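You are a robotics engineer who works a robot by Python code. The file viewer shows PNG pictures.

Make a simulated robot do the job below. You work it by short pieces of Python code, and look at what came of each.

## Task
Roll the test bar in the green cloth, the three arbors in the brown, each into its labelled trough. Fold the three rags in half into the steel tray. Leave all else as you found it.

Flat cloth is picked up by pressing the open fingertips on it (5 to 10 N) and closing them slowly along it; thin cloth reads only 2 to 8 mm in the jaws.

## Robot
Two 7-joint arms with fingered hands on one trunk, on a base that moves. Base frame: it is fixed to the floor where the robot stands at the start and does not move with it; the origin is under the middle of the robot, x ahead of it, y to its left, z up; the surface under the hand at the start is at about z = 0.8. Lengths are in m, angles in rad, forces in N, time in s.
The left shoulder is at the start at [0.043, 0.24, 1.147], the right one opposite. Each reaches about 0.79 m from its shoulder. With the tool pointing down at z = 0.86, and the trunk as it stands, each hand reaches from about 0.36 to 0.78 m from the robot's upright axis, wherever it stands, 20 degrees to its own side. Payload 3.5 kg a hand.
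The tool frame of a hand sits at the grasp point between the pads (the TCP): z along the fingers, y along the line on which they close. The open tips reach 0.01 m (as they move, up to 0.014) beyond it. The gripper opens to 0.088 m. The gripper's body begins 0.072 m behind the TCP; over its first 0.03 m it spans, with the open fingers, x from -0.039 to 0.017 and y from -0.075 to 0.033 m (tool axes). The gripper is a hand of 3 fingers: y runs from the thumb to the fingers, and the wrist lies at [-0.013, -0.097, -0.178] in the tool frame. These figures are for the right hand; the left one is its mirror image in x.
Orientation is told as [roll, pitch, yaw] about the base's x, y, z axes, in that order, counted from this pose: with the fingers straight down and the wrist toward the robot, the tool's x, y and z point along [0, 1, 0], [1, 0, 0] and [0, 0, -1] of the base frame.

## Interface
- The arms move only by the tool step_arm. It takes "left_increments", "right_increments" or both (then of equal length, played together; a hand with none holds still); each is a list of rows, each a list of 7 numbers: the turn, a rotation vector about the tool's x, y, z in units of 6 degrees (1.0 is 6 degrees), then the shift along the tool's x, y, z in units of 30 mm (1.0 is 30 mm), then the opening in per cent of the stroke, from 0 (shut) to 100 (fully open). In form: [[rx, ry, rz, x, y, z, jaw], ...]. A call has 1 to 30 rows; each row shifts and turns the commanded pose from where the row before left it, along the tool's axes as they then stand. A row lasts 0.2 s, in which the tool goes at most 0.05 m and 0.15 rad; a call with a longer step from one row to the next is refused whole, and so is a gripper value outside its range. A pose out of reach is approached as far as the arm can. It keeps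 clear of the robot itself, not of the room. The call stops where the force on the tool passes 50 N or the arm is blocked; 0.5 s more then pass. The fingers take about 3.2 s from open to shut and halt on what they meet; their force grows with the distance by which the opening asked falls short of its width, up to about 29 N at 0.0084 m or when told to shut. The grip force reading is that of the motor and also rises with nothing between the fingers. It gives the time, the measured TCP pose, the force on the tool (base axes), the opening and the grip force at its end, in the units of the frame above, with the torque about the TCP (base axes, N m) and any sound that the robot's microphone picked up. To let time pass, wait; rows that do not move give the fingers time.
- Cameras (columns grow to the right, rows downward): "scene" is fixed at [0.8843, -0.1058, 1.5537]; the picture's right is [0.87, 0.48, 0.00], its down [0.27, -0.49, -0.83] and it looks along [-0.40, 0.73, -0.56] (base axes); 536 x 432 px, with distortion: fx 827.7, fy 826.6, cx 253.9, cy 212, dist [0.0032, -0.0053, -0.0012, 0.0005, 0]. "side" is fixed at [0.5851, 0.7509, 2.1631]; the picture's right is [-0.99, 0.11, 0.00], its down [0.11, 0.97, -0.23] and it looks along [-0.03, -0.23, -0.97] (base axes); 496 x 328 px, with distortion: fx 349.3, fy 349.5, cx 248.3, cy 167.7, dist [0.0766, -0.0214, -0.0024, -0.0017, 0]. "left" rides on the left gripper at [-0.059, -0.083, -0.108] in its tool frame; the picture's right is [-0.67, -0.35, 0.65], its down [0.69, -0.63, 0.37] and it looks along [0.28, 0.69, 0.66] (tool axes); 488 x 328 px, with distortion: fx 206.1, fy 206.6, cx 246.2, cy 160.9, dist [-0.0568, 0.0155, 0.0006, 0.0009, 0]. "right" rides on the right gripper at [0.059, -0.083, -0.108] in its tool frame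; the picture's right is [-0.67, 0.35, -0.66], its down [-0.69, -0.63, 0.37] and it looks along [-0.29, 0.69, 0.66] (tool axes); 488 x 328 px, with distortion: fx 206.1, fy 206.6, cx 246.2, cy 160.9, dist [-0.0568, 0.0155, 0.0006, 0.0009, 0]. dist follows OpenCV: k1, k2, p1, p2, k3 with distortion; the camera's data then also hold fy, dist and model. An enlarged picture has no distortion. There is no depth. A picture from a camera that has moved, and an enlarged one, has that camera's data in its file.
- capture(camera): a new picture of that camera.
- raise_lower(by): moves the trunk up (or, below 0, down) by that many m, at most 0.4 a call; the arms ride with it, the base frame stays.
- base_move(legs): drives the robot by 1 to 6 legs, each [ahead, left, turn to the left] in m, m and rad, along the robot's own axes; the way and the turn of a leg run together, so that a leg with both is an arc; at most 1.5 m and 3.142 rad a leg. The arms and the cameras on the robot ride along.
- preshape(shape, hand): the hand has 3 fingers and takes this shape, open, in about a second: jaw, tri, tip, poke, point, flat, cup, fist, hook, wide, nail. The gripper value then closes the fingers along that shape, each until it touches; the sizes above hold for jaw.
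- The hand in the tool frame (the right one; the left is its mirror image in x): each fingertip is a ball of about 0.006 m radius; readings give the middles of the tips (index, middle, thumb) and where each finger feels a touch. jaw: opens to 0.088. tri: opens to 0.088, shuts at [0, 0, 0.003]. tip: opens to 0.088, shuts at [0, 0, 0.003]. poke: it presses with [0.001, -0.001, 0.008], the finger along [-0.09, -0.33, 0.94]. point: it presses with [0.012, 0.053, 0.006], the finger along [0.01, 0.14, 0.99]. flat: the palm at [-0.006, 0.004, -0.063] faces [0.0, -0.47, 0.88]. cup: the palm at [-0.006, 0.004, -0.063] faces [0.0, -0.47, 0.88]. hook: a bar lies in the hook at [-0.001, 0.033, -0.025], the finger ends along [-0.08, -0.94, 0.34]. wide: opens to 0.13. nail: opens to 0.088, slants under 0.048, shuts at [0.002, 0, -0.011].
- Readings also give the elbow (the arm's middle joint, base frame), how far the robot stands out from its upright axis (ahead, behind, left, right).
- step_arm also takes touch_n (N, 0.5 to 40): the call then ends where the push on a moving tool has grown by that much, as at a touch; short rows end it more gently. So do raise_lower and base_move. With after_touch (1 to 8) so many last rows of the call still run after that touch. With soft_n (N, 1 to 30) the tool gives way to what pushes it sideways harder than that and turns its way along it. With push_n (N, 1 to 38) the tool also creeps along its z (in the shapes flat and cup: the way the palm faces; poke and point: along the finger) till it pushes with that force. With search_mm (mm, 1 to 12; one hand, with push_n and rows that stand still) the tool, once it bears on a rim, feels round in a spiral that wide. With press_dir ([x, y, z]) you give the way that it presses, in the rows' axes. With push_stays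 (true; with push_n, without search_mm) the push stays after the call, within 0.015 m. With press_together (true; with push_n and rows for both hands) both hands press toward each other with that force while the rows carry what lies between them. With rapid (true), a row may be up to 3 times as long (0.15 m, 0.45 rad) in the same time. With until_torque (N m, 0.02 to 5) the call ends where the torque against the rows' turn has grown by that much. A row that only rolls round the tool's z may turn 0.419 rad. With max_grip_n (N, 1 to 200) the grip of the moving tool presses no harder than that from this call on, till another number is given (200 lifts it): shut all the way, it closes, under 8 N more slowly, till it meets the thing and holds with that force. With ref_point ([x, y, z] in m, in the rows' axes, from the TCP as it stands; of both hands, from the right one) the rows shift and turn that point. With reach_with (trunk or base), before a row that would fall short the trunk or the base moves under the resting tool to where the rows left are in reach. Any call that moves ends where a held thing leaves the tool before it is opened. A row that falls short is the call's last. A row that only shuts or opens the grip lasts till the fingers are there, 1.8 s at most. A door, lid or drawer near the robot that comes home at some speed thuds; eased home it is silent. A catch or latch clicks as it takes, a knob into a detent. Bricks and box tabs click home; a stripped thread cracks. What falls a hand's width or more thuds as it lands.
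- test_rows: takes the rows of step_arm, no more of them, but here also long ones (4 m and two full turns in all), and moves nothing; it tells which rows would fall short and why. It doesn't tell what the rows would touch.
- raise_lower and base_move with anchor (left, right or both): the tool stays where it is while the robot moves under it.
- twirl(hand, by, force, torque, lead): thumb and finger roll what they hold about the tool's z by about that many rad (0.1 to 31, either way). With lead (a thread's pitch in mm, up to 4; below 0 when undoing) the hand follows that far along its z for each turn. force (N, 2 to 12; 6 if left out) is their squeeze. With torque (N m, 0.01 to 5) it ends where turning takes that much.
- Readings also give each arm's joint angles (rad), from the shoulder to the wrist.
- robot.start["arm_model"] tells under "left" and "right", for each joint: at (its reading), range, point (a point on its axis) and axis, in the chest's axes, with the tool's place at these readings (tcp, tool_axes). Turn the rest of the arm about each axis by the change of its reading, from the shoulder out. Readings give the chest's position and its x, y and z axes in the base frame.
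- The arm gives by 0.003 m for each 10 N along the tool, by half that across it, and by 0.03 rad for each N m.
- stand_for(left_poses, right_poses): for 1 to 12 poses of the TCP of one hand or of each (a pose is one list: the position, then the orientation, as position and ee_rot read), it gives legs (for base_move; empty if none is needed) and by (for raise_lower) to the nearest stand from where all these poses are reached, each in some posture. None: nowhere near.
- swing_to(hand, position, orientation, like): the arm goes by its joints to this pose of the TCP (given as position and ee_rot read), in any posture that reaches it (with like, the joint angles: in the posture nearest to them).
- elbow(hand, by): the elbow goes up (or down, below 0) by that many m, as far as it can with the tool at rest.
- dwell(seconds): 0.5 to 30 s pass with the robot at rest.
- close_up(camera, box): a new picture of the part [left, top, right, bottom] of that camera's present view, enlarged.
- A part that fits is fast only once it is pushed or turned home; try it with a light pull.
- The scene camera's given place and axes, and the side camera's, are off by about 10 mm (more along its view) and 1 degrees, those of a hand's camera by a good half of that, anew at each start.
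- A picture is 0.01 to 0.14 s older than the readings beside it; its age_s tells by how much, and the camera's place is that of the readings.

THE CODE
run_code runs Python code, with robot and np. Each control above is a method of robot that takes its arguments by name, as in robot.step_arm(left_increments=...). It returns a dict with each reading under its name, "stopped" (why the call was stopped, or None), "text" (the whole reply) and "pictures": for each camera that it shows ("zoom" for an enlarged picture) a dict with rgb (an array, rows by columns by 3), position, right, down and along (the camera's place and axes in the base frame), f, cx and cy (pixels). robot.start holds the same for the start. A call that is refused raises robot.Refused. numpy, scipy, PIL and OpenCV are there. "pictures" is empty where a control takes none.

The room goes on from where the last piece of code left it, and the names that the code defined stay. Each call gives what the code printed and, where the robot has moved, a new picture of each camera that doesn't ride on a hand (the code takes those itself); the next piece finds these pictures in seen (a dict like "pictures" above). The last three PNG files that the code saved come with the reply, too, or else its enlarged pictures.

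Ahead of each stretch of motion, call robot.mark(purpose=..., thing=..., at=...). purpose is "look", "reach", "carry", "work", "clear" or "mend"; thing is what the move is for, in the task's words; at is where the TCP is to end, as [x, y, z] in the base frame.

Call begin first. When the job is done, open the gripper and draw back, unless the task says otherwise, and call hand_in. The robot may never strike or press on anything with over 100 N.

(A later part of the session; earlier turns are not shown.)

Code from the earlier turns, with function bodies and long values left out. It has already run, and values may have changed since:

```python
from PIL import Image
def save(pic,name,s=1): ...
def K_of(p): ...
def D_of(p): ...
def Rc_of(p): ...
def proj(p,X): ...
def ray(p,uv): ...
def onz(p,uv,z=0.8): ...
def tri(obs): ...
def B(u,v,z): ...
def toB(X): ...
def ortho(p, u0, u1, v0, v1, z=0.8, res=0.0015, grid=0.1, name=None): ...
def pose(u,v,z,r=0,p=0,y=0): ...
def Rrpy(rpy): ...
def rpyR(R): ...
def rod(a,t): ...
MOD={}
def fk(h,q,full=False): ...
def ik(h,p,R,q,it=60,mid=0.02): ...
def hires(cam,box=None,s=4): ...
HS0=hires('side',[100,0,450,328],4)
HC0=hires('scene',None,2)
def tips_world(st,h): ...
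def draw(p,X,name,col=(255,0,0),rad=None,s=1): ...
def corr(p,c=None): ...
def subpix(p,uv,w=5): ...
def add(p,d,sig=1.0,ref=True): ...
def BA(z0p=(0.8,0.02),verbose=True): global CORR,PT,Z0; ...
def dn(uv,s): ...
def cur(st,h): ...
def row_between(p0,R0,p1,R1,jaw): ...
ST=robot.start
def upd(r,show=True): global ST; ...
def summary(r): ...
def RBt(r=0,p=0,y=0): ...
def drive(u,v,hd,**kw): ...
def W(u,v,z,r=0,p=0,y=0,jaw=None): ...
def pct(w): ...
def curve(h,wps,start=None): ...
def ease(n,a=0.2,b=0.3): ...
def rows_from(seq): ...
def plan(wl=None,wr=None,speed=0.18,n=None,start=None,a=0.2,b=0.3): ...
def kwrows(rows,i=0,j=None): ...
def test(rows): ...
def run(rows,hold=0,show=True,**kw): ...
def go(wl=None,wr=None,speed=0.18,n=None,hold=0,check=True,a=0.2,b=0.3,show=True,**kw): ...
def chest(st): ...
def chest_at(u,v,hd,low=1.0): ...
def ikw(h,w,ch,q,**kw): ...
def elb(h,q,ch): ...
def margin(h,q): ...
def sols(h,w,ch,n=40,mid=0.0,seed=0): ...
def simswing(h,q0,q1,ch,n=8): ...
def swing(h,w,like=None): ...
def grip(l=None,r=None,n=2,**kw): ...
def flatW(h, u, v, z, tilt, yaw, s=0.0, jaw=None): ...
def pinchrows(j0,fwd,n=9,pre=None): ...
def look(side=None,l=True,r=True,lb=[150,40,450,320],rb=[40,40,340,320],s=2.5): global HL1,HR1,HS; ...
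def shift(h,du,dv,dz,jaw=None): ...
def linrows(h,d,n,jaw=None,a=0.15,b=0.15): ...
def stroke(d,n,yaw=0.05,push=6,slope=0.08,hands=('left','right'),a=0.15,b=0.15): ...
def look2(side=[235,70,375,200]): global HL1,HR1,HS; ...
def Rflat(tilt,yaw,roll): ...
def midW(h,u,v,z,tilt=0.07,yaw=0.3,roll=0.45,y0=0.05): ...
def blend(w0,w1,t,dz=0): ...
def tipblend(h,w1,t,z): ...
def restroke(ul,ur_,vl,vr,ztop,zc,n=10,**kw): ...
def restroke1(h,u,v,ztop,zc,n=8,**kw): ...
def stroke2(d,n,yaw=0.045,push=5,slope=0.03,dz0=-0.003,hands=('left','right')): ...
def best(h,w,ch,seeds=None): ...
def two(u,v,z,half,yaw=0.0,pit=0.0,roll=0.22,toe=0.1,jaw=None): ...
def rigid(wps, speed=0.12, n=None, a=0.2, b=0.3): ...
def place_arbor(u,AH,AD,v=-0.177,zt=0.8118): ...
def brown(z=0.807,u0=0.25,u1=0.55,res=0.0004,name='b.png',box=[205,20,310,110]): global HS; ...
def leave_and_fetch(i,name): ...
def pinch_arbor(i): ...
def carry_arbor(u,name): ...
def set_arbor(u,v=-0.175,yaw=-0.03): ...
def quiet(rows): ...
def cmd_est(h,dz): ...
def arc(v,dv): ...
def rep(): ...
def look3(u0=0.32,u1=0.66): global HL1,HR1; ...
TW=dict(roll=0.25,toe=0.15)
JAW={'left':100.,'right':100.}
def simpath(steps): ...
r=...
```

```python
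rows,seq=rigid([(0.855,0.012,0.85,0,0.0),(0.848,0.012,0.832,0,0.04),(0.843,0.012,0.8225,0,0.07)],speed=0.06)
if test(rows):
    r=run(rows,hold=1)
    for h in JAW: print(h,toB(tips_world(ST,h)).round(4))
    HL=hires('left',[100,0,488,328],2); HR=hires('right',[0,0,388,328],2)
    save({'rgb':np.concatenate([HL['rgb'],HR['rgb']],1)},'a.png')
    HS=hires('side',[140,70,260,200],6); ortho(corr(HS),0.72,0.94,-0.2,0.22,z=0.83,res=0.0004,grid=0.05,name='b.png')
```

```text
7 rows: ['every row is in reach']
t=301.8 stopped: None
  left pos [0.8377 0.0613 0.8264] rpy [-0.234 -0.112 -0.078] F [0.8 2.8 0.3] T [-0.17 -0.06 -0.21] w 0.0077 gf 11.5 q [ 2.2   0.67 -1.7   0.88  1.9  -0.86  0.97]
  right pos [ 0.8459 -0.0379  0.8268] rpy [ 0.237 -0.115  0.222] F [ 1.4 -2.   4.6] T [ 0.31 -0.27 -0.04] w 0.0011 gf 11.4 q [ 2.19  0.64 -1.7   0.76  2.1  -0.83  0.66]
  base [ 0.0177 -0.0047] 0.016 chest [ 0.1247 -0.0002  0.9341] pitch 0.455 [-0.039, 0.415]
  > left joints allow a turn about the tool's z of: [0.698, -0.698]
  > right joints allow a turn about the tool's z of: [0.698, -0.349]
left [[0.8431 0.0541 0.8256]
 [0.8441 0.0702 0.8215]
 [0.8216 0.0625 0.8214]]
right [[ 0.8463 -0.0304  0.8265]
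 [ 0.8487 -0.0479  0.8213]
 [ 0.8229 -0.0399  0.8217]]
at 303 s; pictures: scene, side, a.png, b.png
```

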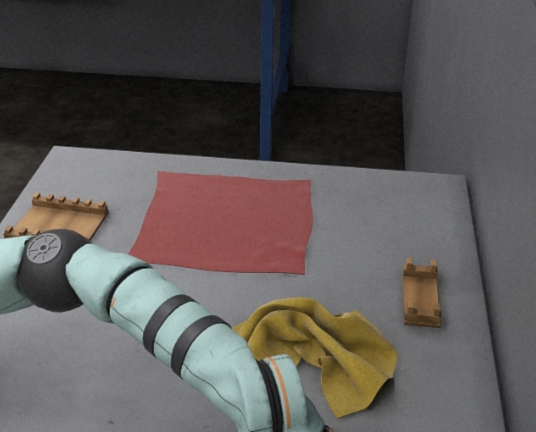

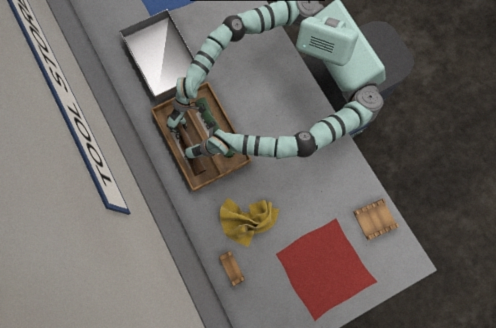

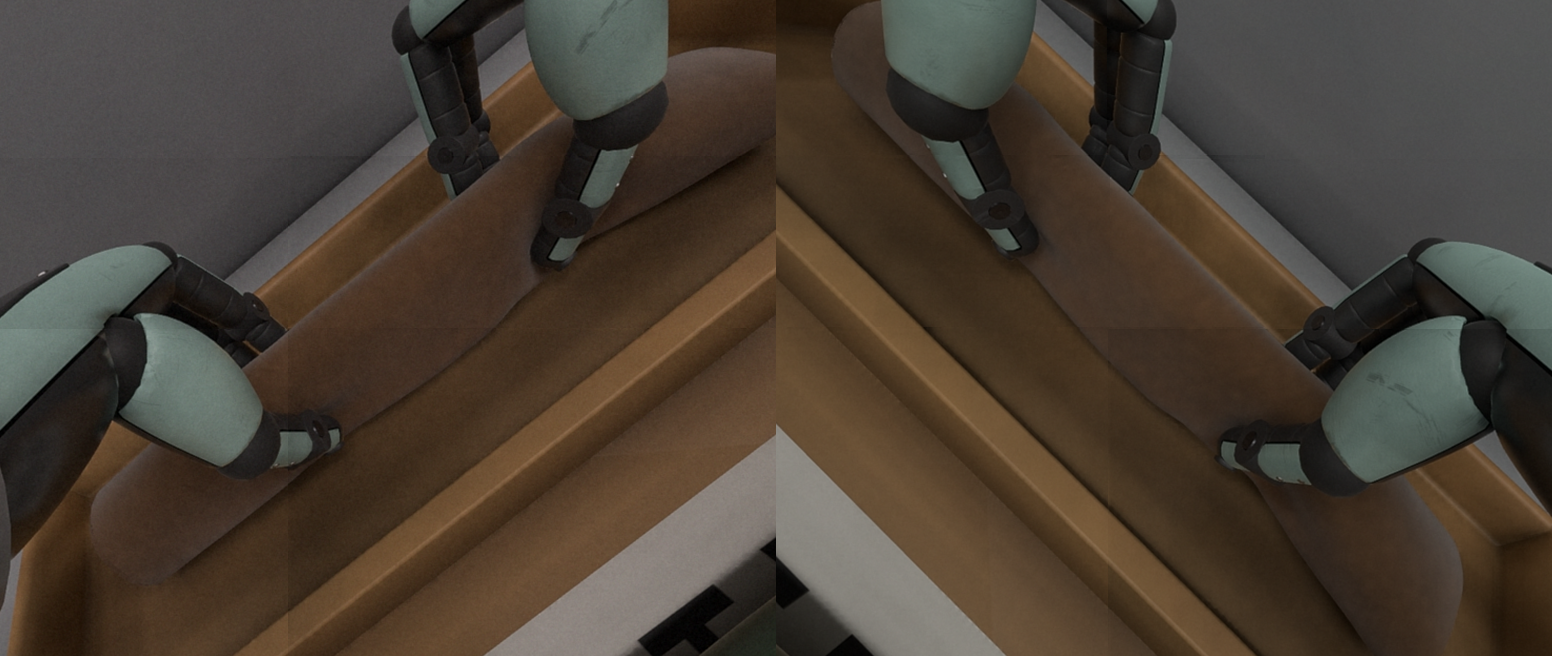

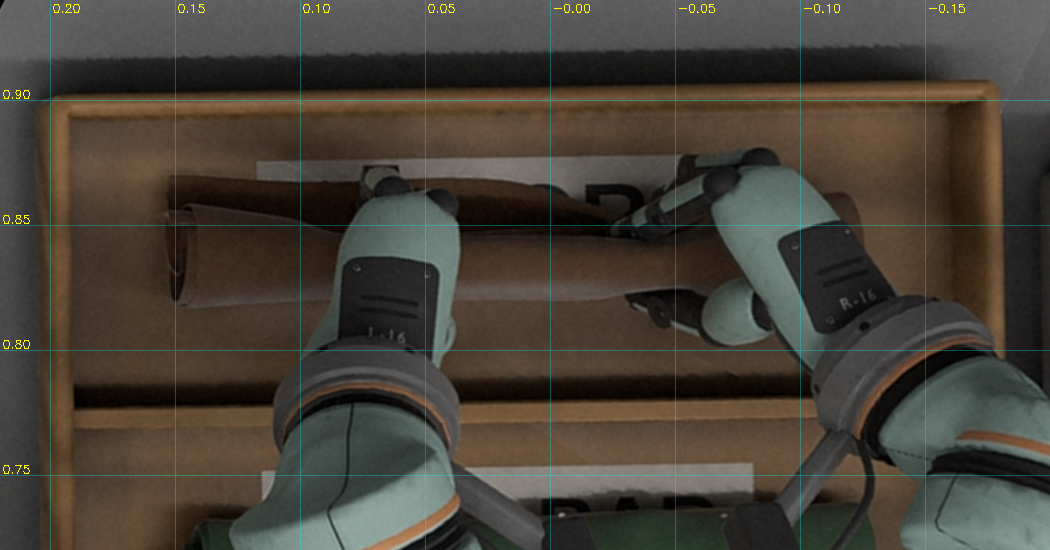

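```python
robot.mark(purpose='clear',thing='three arbors in the brown cloth',at=B(0.846,0.062,0.90).tolist())
n=7
rows={}
for h in JAW:
    rr=linrows(h,(0.005,0,0.007),n)
    for i,rw in enumerate(rr): rw[6]=float(np.interp(i+1,[0,n],[8,44]))
    rows[h]=rr
r=run(rows,hold=2)
for h in JAW: print(h,toB(tips_world(ST,h)).round(4))
HL=hires('left',[100,0,488,328],2); HR=hires('right',[0,0,388,328],2)
save({'rgb':np.concatenate([HL['rgb'],HR['rgb']],1)},'a.png')
HS=hires('side',[140,70,260,200],6); ortho(corr(HS),0.72,0.94,-0.2,0.22,z=0.83,res=0.0004,grid=0.05,name='b.png')
```

```text
t=307.3 stopped: None
  left pos [0.842  0.0599 0.8314] rpy [-0.232 -0.11  -0.078] F [ 1.   1.2 -2. ] T [-0.3   0.08 -0.32] w 0.0396 gf 0.0 q [ 2.2   0.66 -1.68  0.84  1.92 -0.88  0.94]
  right pos [ 0.8496 -0.039   0.8301] rpy [ 0.237 -0.113  0.226] F [-2.7 -1.6 -1.3] T [ 0.25 -0.43 -0.07] w 0.0373 gf 0.0 q [ 2.18  0.63 -1.67  0.72  2.12 -0.86  0.64]
  base [ 0.0176 -0.0047] 0.016 chest [ 0.1256 -0.0005  0.9336] pitch 0.457 [-0.039, 0.415]
  > left joints allow a turn about the tool's z of: [0.524, -0.698]
  > right joints allow a turn about the tool's z of: [0.698, -0.349]
left [[0.8675 0.0524 0.8322]
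 [0.8677 0.0659 0.8294]
 [0.8167 0.0614 0.8257]]
right [[ 0.8725 -0.0273  0.831 ]
 [ 0.8761 -0.0412  0.8281]
 [ 0.8245 -0.0438  0.8236]]
at 307 s; pictures: scene, side, a.png, b.png
```

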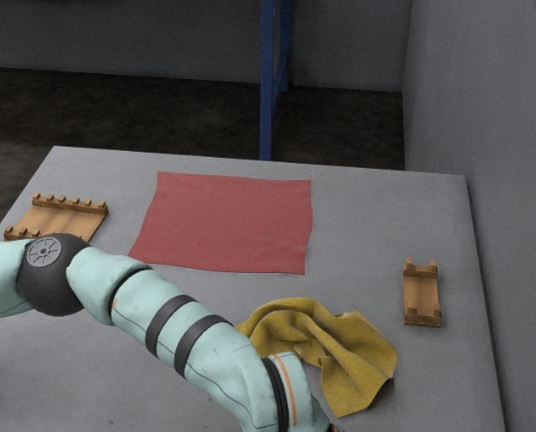

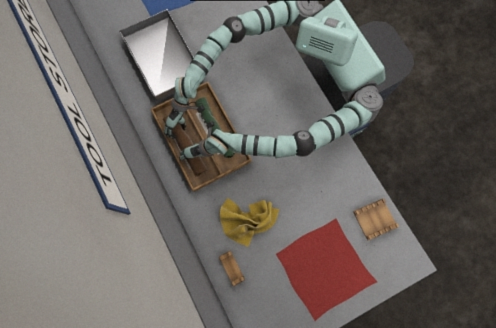

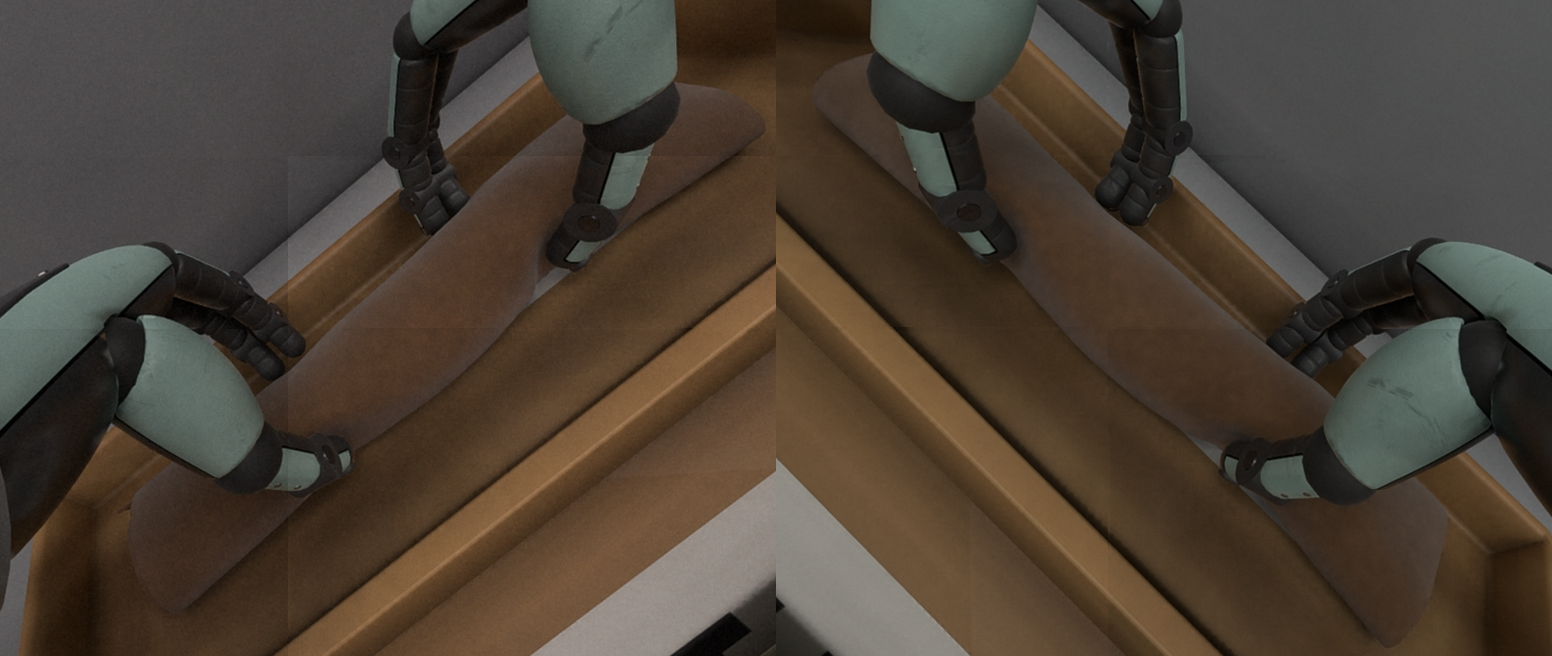

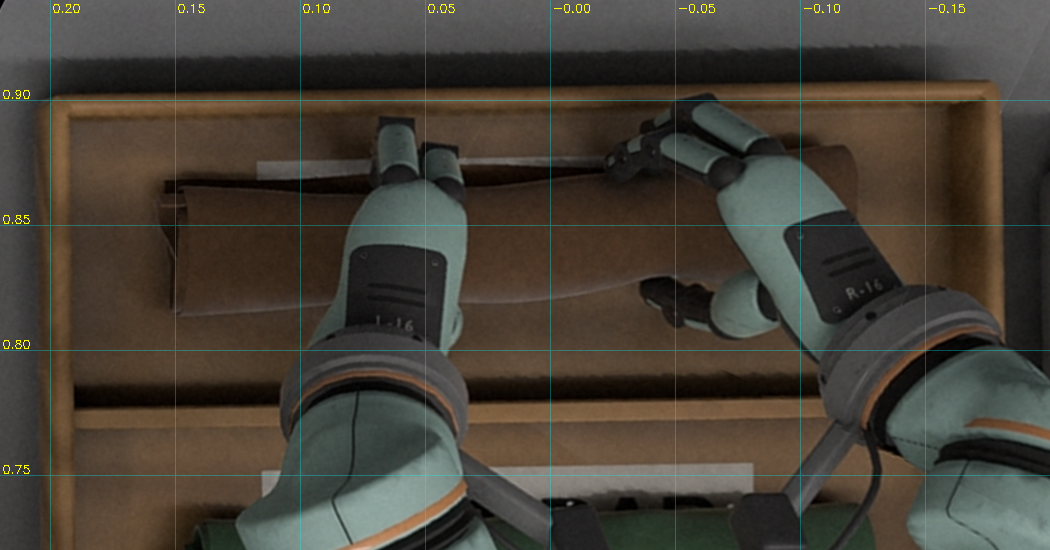

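```python
HY=hires('side',[205,185,295,260],6); 
a=ortho(corr(HY),0.58,0.86,0.24,0.56,z=0.805,res=0.0004,grid=0.05,name='a.png')
print(HC0['rgb'].shape, HC0['f'], HS0['rgb'].shape)
P=corr(HC0); uv=proj(P,np.array([B(0.6,0.3,0.8),B(0.6,0.53,0.85),B(0.85,0.53,0.85),B(0.85,0.26,0.8)])); print(uv)
x0,y0=uv.min(0).astype(int); x1,y1=uv.max(0).astype(int); x0=max(x0,0); y1=min(y1,P['rgb'].shape[0])
save({'rgb':P['rgb'][y0:y1,x0:x1]},'b.png',1.5); print(x0,y0)
```

```text
(864, 1072, 3) 1655.4 (1312, 1400, 3)
[[363.7057 780.1318]
 [430.8019 500.314 ]
 [780.6248 533.4713]
 [767.2119 877.8216]]
363 500
at 307 s; pictures: a.png, b.png
```

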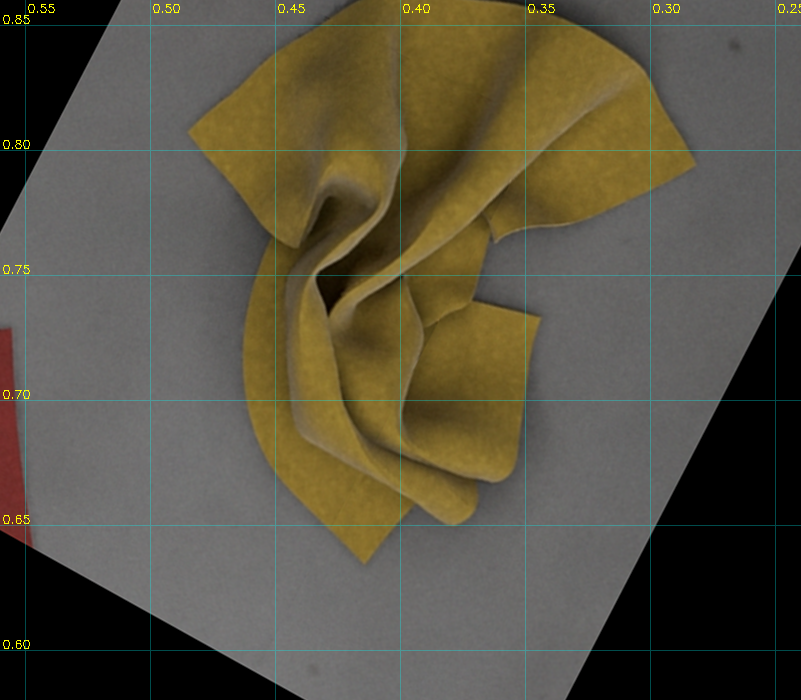

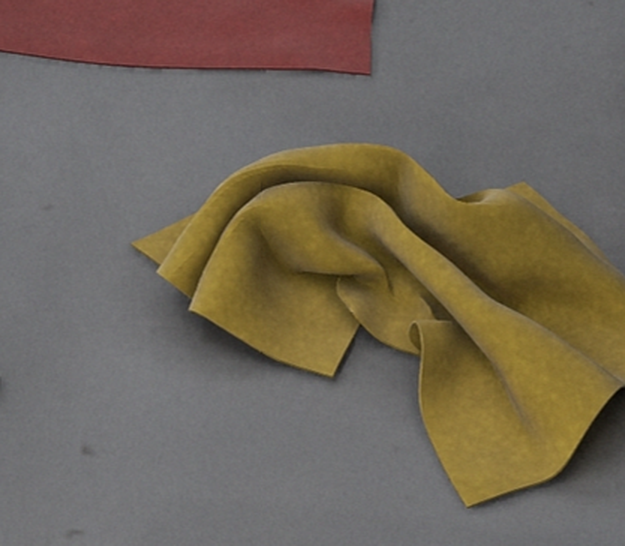

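```python
hov=two(0.785,0.008,0.905,0.072,0.0,pit=-0.03,roll=0.16,toe=0.04,jaw=38)
rows,seq=plan([shift('left',-0.001,0,0.03),shift('left',-0.012,0.003,0.06),hov[0]],[shift('right',-0.001,0,0.03),shift('right',-0.012,-0.003,0.06),hov[1]],speed=0.1,a=0.4)
if test(rows):
    r=run(rows)
    HL=hires('left',[100,0,488,328],2); HR=hires('right',[0,0,388,328],2)
    save({'rgb':np.concatenate([HL['rgb'],HR['rgb']],1)},'a.png')
    HS=hires('side',[140,70,260,200],6); ortho(corr(HS),0.62,0.94,-0.2,0.22,z=0.82,res=0.0004,grid=0.05,name='b.png')
```

```text
11 rows: ['every row is in reach']
t=310.7 stopped: None
  left pos [0.7841 0.0805 0.9047] rpy [-0.157 -0.03  -0.038] F [ 1.6  0.6 -1.6] T [-0.12  0.11 -0.1 ] w 0.0344 gf 0.1 q [ 2.38  0.82 -1.71  1.11  1.98 -1.15  1.17]
  right pos [ 0.7848 -0.0637  0.9052] rpy [ 0.159 -0.03   0.036] F [-1.  -2.6 -1.2] T [ 0.34 -0.23  0.  ] w 0.0338 gf 0.1 q [ 2.46  0.82 -1.87  1.14  2.05 -1.07  1.18]
  base [ 0.0176 -0.0047] 0.016 chest [ 0.1241 -0.0004  0.9365] pitch 0.452 [-0.039, 0.415]
  > left joints allow a turn about the tool's z of: [1.047, -0.873]
  > right joints allow a turn about the tool's z of: [0.873, -1.047]
at 311 s; pictures: scene, side, a.png, b.png
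```

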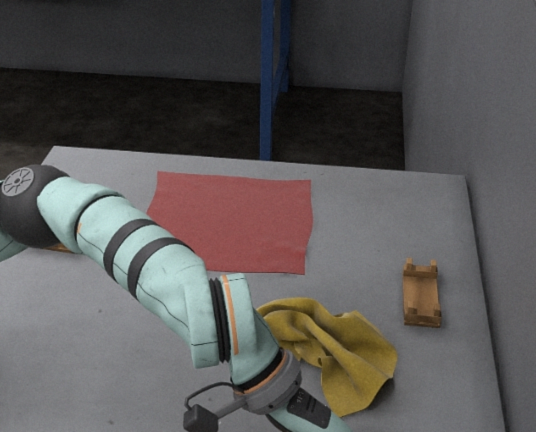

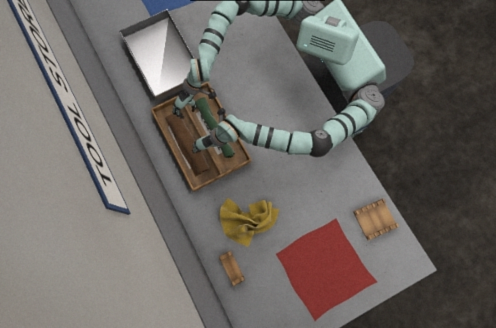

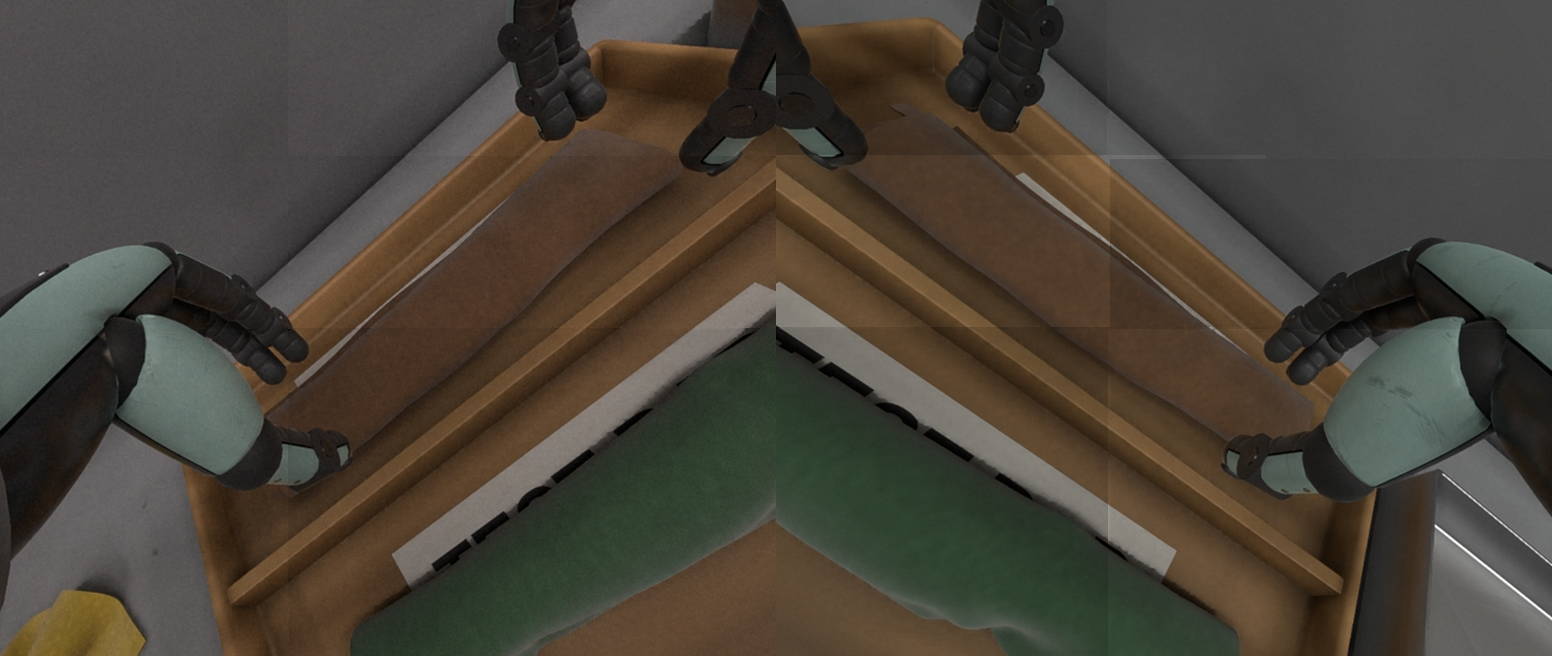

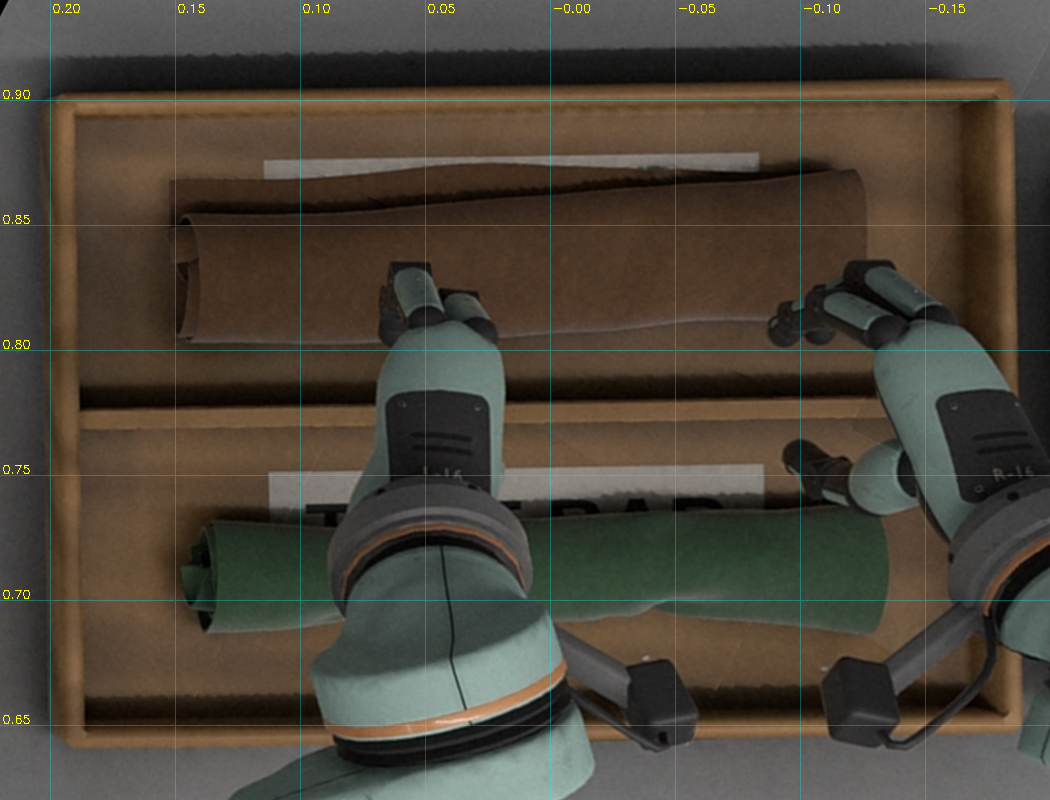

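```python
robot.mark(purpose='reach',thing='yellow rag',at=B(0.804,0.45,0.8145).tolist())
r=upd(robot.base_move(legs=[[0.0,0.375,0.0]]))
HL=hires('left',[100,0,488,328],2); HR=hires('right',[0,0,388,328],2)
save({'rgb':np.concatenate([HL['rgb'],HR['rgb']],1)},'a.png')
a=ortho(corr(HL),0.72,0.88,0.25,0.52,z=0.803,res=0.0004,grid=0.05); b=ortho(corr(HR),0.72,0.88,0.25,0.52,z=0.803,res=0.0004,grid=0.05)
c=ortho(corr(HY),0.72,0.88,0.25,0.52,z=0.803,res=0.0004,grid=0.05); d=ortho(corr(HC0),0.72,0.88,0.25,0.52,z=0.803,res=0.0004,grid=0.05)
Image.fromarray(np.concatenate([np.concatenate([a,b],1),np.concatenate([c,d],1)],0)).save('b.png')
```

```text
t=313.2 stopped: None
  left pos [0.7782 0.4556 0.9049] rpy [-0.155 -0.03  -0.041] F [ 1.   0.4 -1.8] T [-0.16  0.06 -0.16] w 0.0344 gf 0.0 q [ 2.38  0.82 -1.71  1.11  1.98 -1.15  1.17]
  right pos [0.779  0.3117 0.905 ] rpy [ 0.16  -0.03   0.034] F [-0.7 -2.  -0.9] T [ 0.37 -0.22  0.06] w 0.0338 gf 0.0 q [ 2.46  0.81 -1.87  1.13  2.06 -1.07  1.18]
  base [0.0128 0.3755] 0.012 chest [0.1181 0.3759 0.9365] pitch 0.452 [-0.042, 0.413]
at 313 s; pictures: scene, side, a.png, b.png
```

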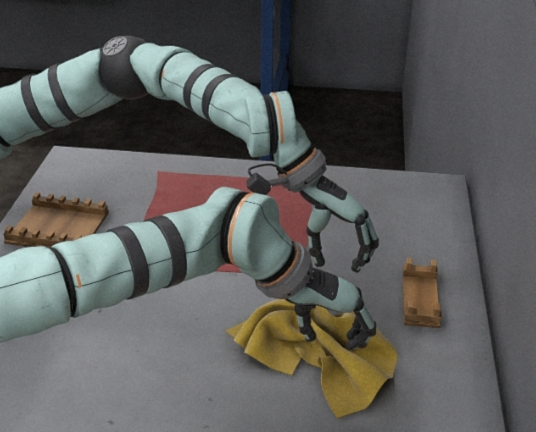

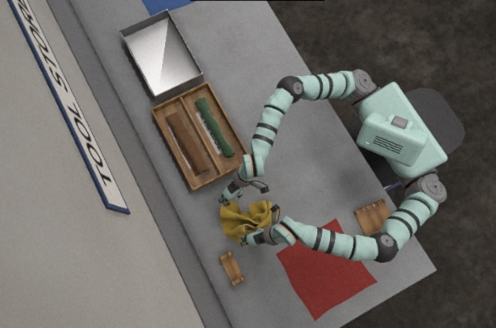

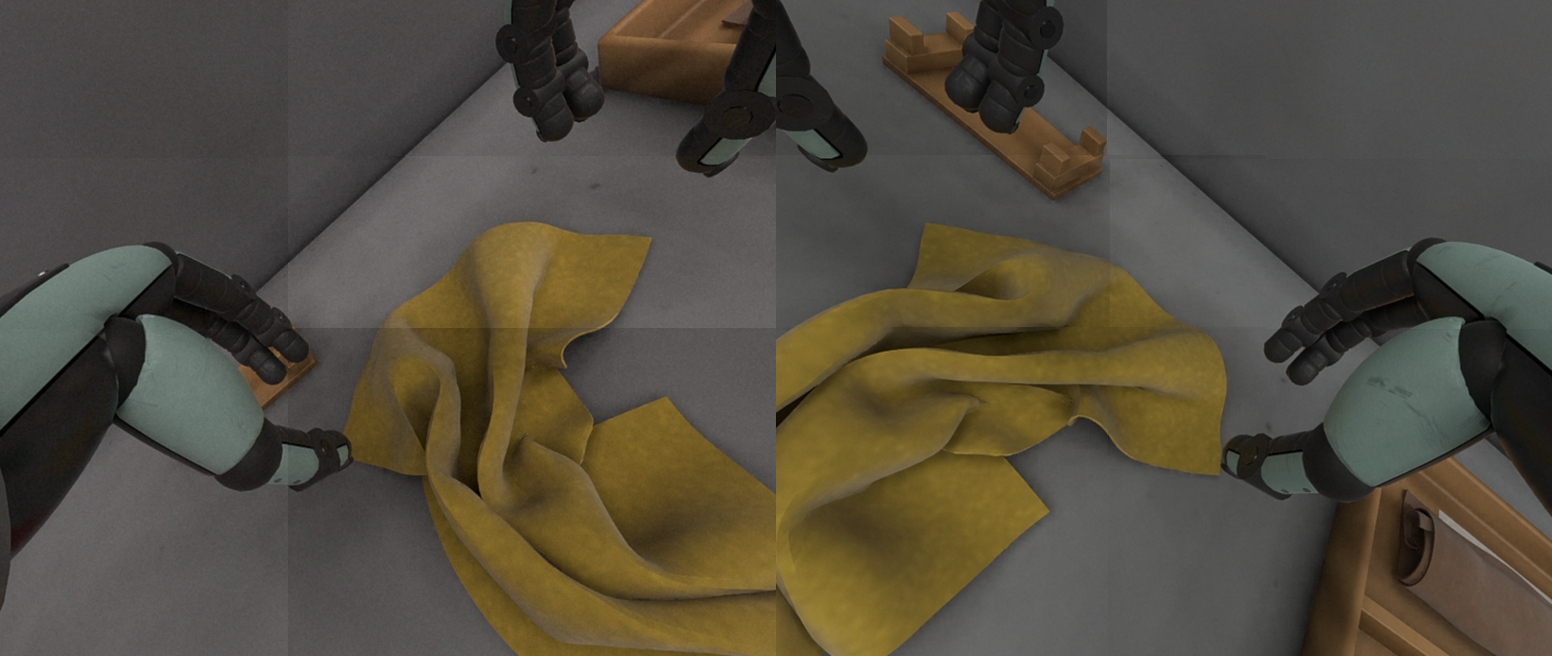

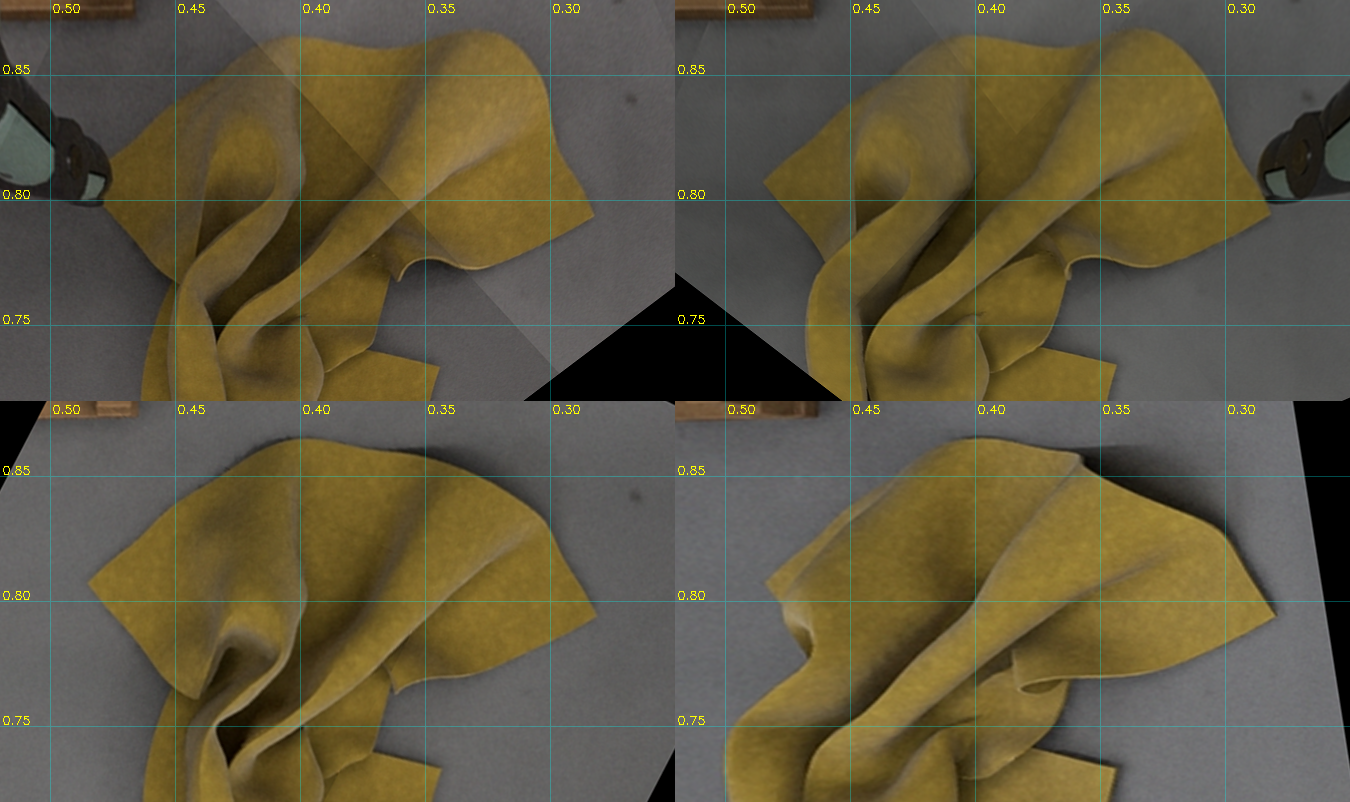

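```python
wl=W(0.803,0.4545,0.8155,-0.15,-0.025,-0.09,33); wr=W(0.803,0.315,0.8155,0.15,-0.025,0.0,33)
ml=W(0.801,0.457,0.85,-0.15,-0.025,-0.08,33); mr=W(0.801,0.313,0.85,0.15,-0.025,0.01,33)
rows,seq=plan([ml,wl],[mr,wr],speed=0.1)
if test(rows):
    r=run(rows,hold=1)
    for h in JAW: print(h,toB(tips_world(ST,h)).round(4))
    HL=hires('left',[150,40,450,320],2.5); HR=hires('right',[40,40,340,320],2.5)
    save({'rgb':np.concatenate([HL['rgb'],HR['rgb']],1)},'a.png')
    z=robot.close_up(camera='scene',box=[250,290,426,432])['pictures']['zoom']; z['cam']='scene'; save(z,'c.png',1.7)
```

```text
7 rows: ['every row is in reach']
t=315.1 stopped: None
  left pos [0.8028 0.4555 0.8156] rpy [-0.155 -0.024 -0.088] F [ 0.7 -0.6 -0.1] T [0.02 0.19 0.  ] w 0.0304 gf 0.1 q [ 2.2   0.74 -1.68  1.03  1.87 -0.99  1.06]
  right pos [0.8026 0.316  0.8153] rpy [ 0.148 -0.023  0.002] F [-3.5 -3.2 -2.1] T [ 0.55 -0.66  0.13] w 0.0295 gf 0.1 q [ 2.31  0.73 -1.89  1.07  1.91 -0.93  1.23]
  base [0.0128 0.3754] 0.012 chest [0.1181 0.3776 0.9365] pitch 0.452 [-0.042, 0.413]
  > left joints allow a turn about the tool's z of: [0.873, -0.873]
  > right joints allow a turn about the tool's z of: [0.873, -1.047]
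left [[0.8232 0.4482 0.8144]
 [0.824  0.4613 0.8111]
 [0.7816 0.4572 0.8129]]
right [[0.8233 0.3213 0.8137]
 [0.8227 0.3075 0.8113]
 [0.7817 0.3165 0.8126]]
at 315 s; pictures: scene, side, a.png, c.png
```

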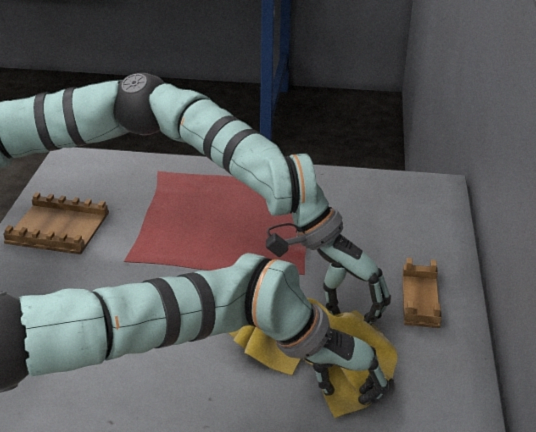

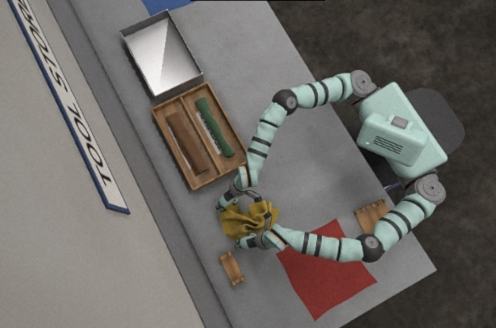

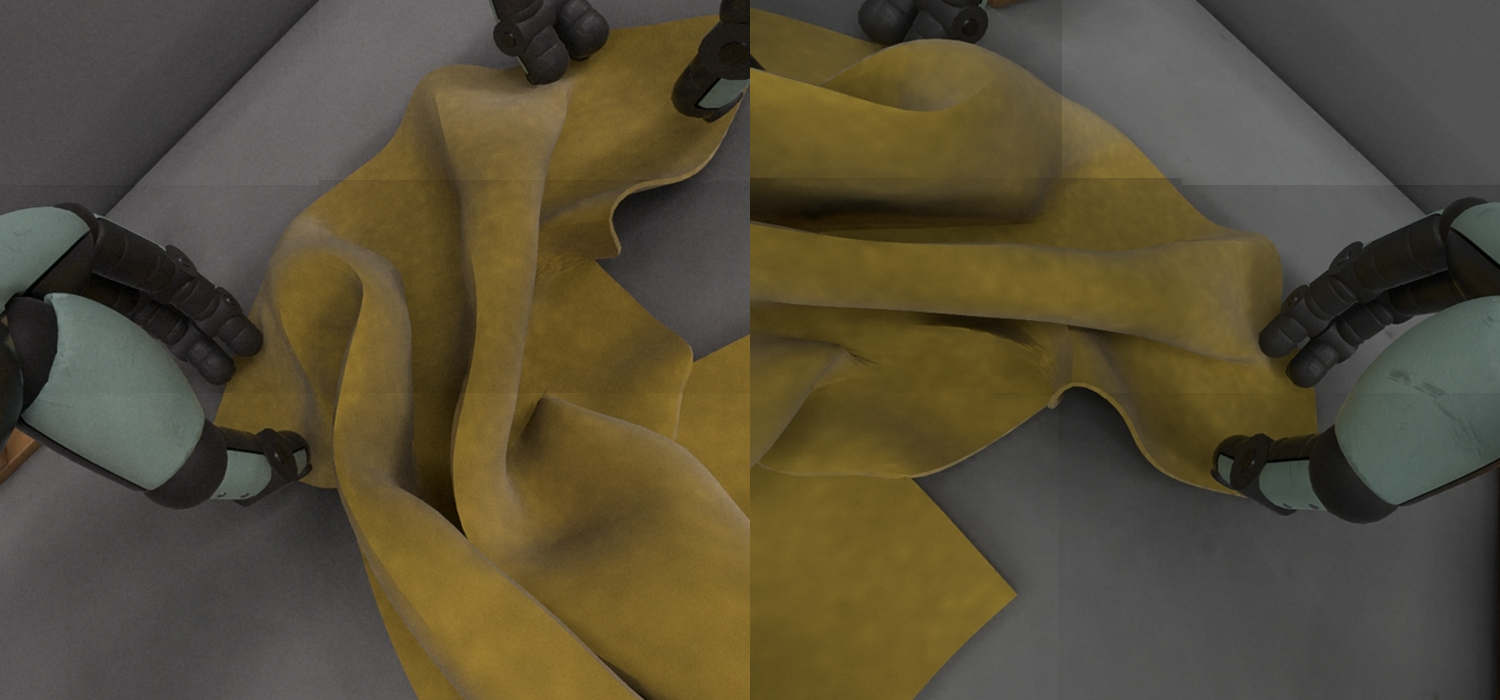

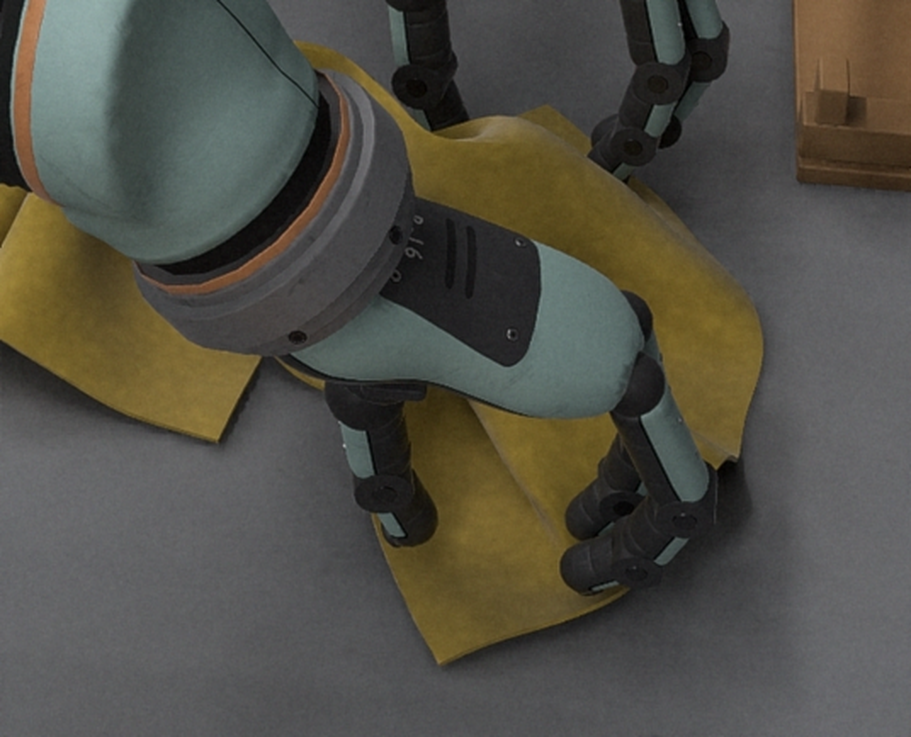

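```python
pre=[[-0.1,0,0,0,0,0.002/0.03,33]]*2+[[0,0,0,0,0,0,33]]*3
r=run({h:pinchrows(33,0.0,n=8,pre=pre) for h in JAW},push_n=7,max_grip_n=200)
for h in JAW: print(h,toB(tips_world(ST,h)).round(4))
HL=hires('left',[150,40,450,320],2.5); HR=hires('right',[40,40,340,320],2.5)
save({'rgb':np.concatenate([HL['rgb'],HR['rgb']],1)},'a.png')
z=robot.close_up(camera='scene',box=[250,290,426,432])['pictures']['zoom']; z['cam']='scene'; save(z,'c.png',1.7)
```

```text
t=317.4 stopped: stopped in row 7 (left hand): the held thing left the tool; the commanded pose is now the measured one
  left pos [0.8031 0.455  0.8113] rpy [-0.152 -0.051 -0.087] F [-0.4  0.8  3.1] T [-0.14 -0.06 -0.2 ] w 0.0196 gf 0.1 q [ 2.2   0.75 -1.7   1.06  1.82 -0.95  1.09]
  right pos [0.8024 0.317  0.8109] rpy [ 0.15  -0.045 -0.006] F [-0.9 -2.3  0.1] T [ 0.48 -0.18 -0.02] w 0.014 gf 9.7 q [ 2.31  0.73 -1.91  1.09  1.85 -0.9   1.28]
  base [0.0128 0.3754] 0.012 chest [0.1171 0.3774 0.9365] pitch 0.45 [-0.041, 0.413]
  > left joints allow a turn about the tool's z of: [0.873, -0.873]
  > right joints allow a turn about the tool's z of: [0.873, -1.047]
  > stopped in row 7 (left hand): the held thing left the tool; the commanded pose is now the measured one
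left [[0.8187 0.4478 0.8094]
 [0.819  0.4617 0.808 ]
 [0.7877 0.4557 0.8089]]
right [[0.8114 0.3209 0.8104]
 [0.8135 0.3085 0.8082]
 [0.7983 0.3184 0.8106]]
at 318 s; pictures: scene, side, a.png, c.png
```

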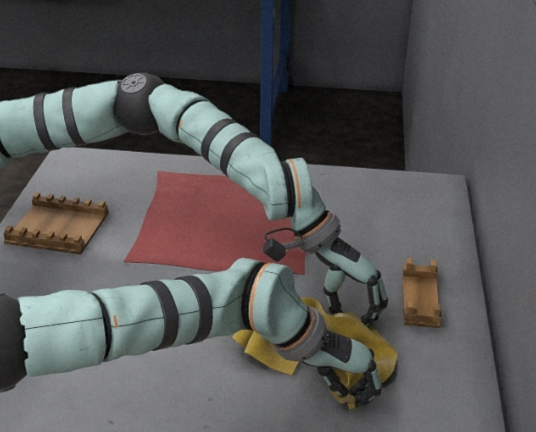

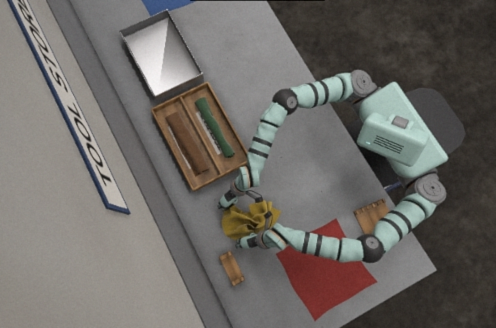

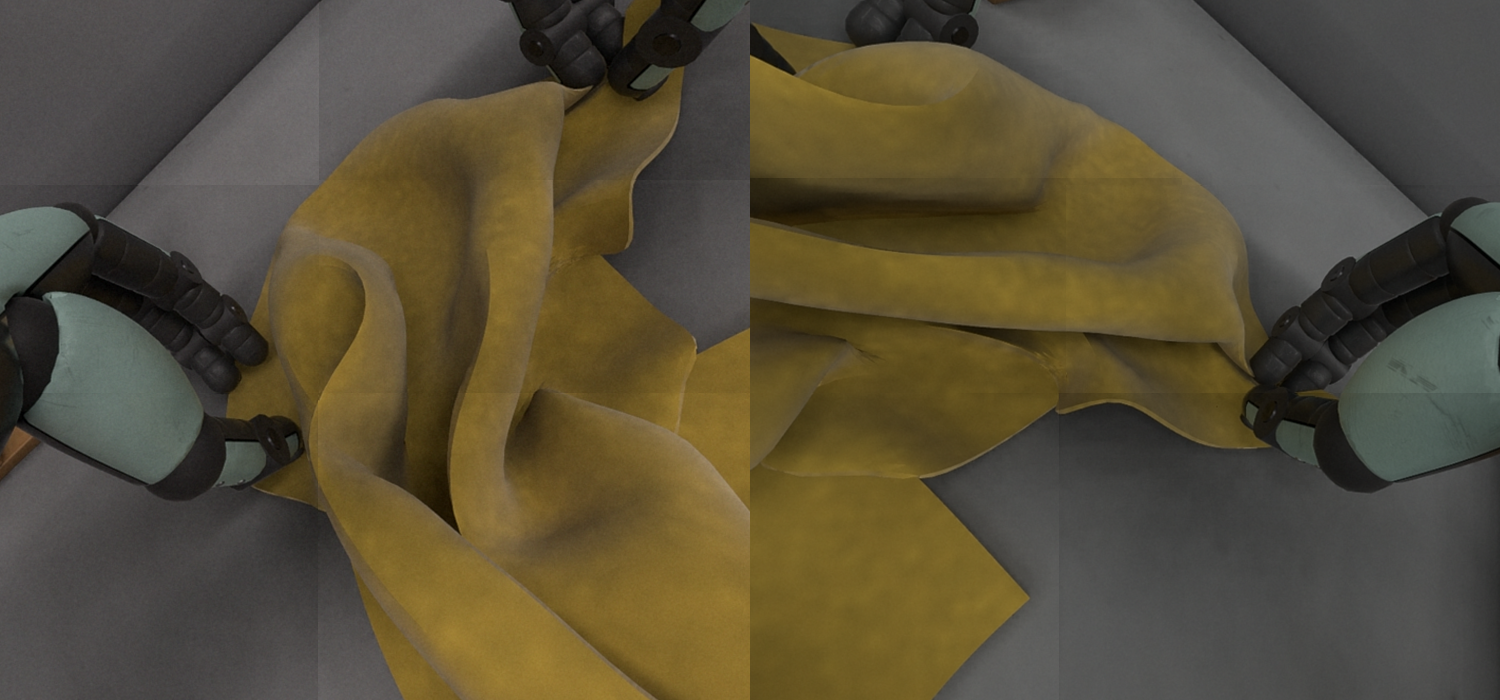

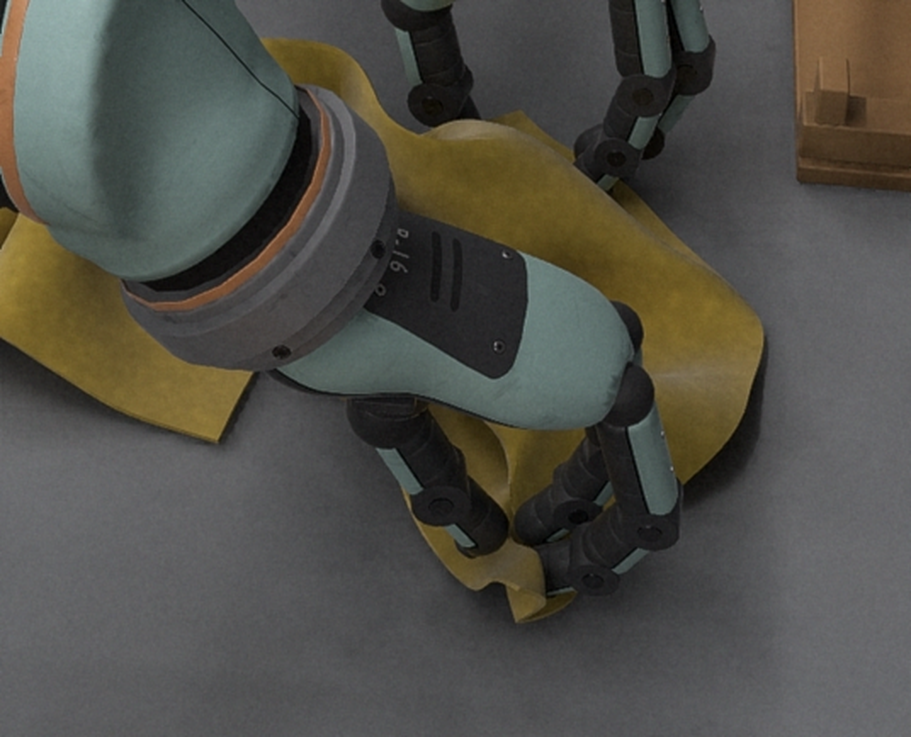

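```python
print(ST['text'])
a=hires('left',[360,20,460,110],6); b=hires('right',[200,150,300,240],6); c=hires('left',[200,150,300,240],6)
save({'rgb':np.concatenate([c['rgb'],a['rgb'],b['rgb']],1)},'a.png')
z=robot.close_up(camera='scene',box=[310,360,400,432])['pictures']['zoom']; z['cam']='scene'; save(z,'c.png',1.7)
z=hires('side',[205,185,275,255],6); save(z,'b.png',2)
```

```text
clock: 317.4
left_position: [0.5835, 0.7152, 0.8113]
left_ee_rot: [-0.152, -0.051, 0.284]
left_ft_force: [-0.7, 0.6, 3.1]
left_mean force: [-0.62, 1.85, 7.09]
left_ft_torque: [-0.11, -0.11, -0.2]
left_gripper_width: 0.0196
left_gripper_force: 0.1
left_shape: jaw
left_fingertips: [[-0.0053, 0.016, 0.0036], [0.0086, 0.0151, 0.0028], [-0.0004, -0.0155, 0.0017]]
left_joint angles: [2.196, 0.752, -1.696, 1.056, 1.815, -0.949, 1.089]
left_elbow: [0.188, 0.789, 1.01]
right_position: [0.6329, 0.5864, 0.8109]
right_ee_rot: [0.15, -0.045, 0.365]
right_ft_force: [0.0, -2.5, 0.1]
right_mean force: [-0.08, -3.01, 7.1]
right_ft_torque: [0.51, 0.01, -0.02]
right_gripper_width: 0.014
right_gripper_force: 9.7
right_shape: jaw
right_fingertips: [[0.0037, 0.0089, 0.0015], [-0.0089, 0.011, 0.0019], [0.0013, -0.0042, 0.0003]]
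right_joint angles: [2.307, 0.73, -1.909, 1.094, 1.852, -0.899, 1.276]
right_elbow: [0.393, 0.271, 1.035]
left joints allow a turn about the tool's z of: [0.873, -0.873]
right joints allow a turn about the tool's z of: [0.873, -1.047]
trunk travel left (down, up): [-0.041, 0.413]
robot x, y, heading: [-0.1242, 0.3545, 0.383]
stands out: [0.84, 0.26, 0.36, 0.35]
chest position: [-0.0277, 0.3942, 0.9365]
chest axes: [[0.834, 0.339, -0.4354], [-0.3765, 0.9264, 0.0], [0.4034, 0.1639, 0.9002]]
stopped in row 7 (left hand): the held thing left the tool; the commanded pose is now the measured one
at 318 s; pictures: a.png, c.png, b.png
```

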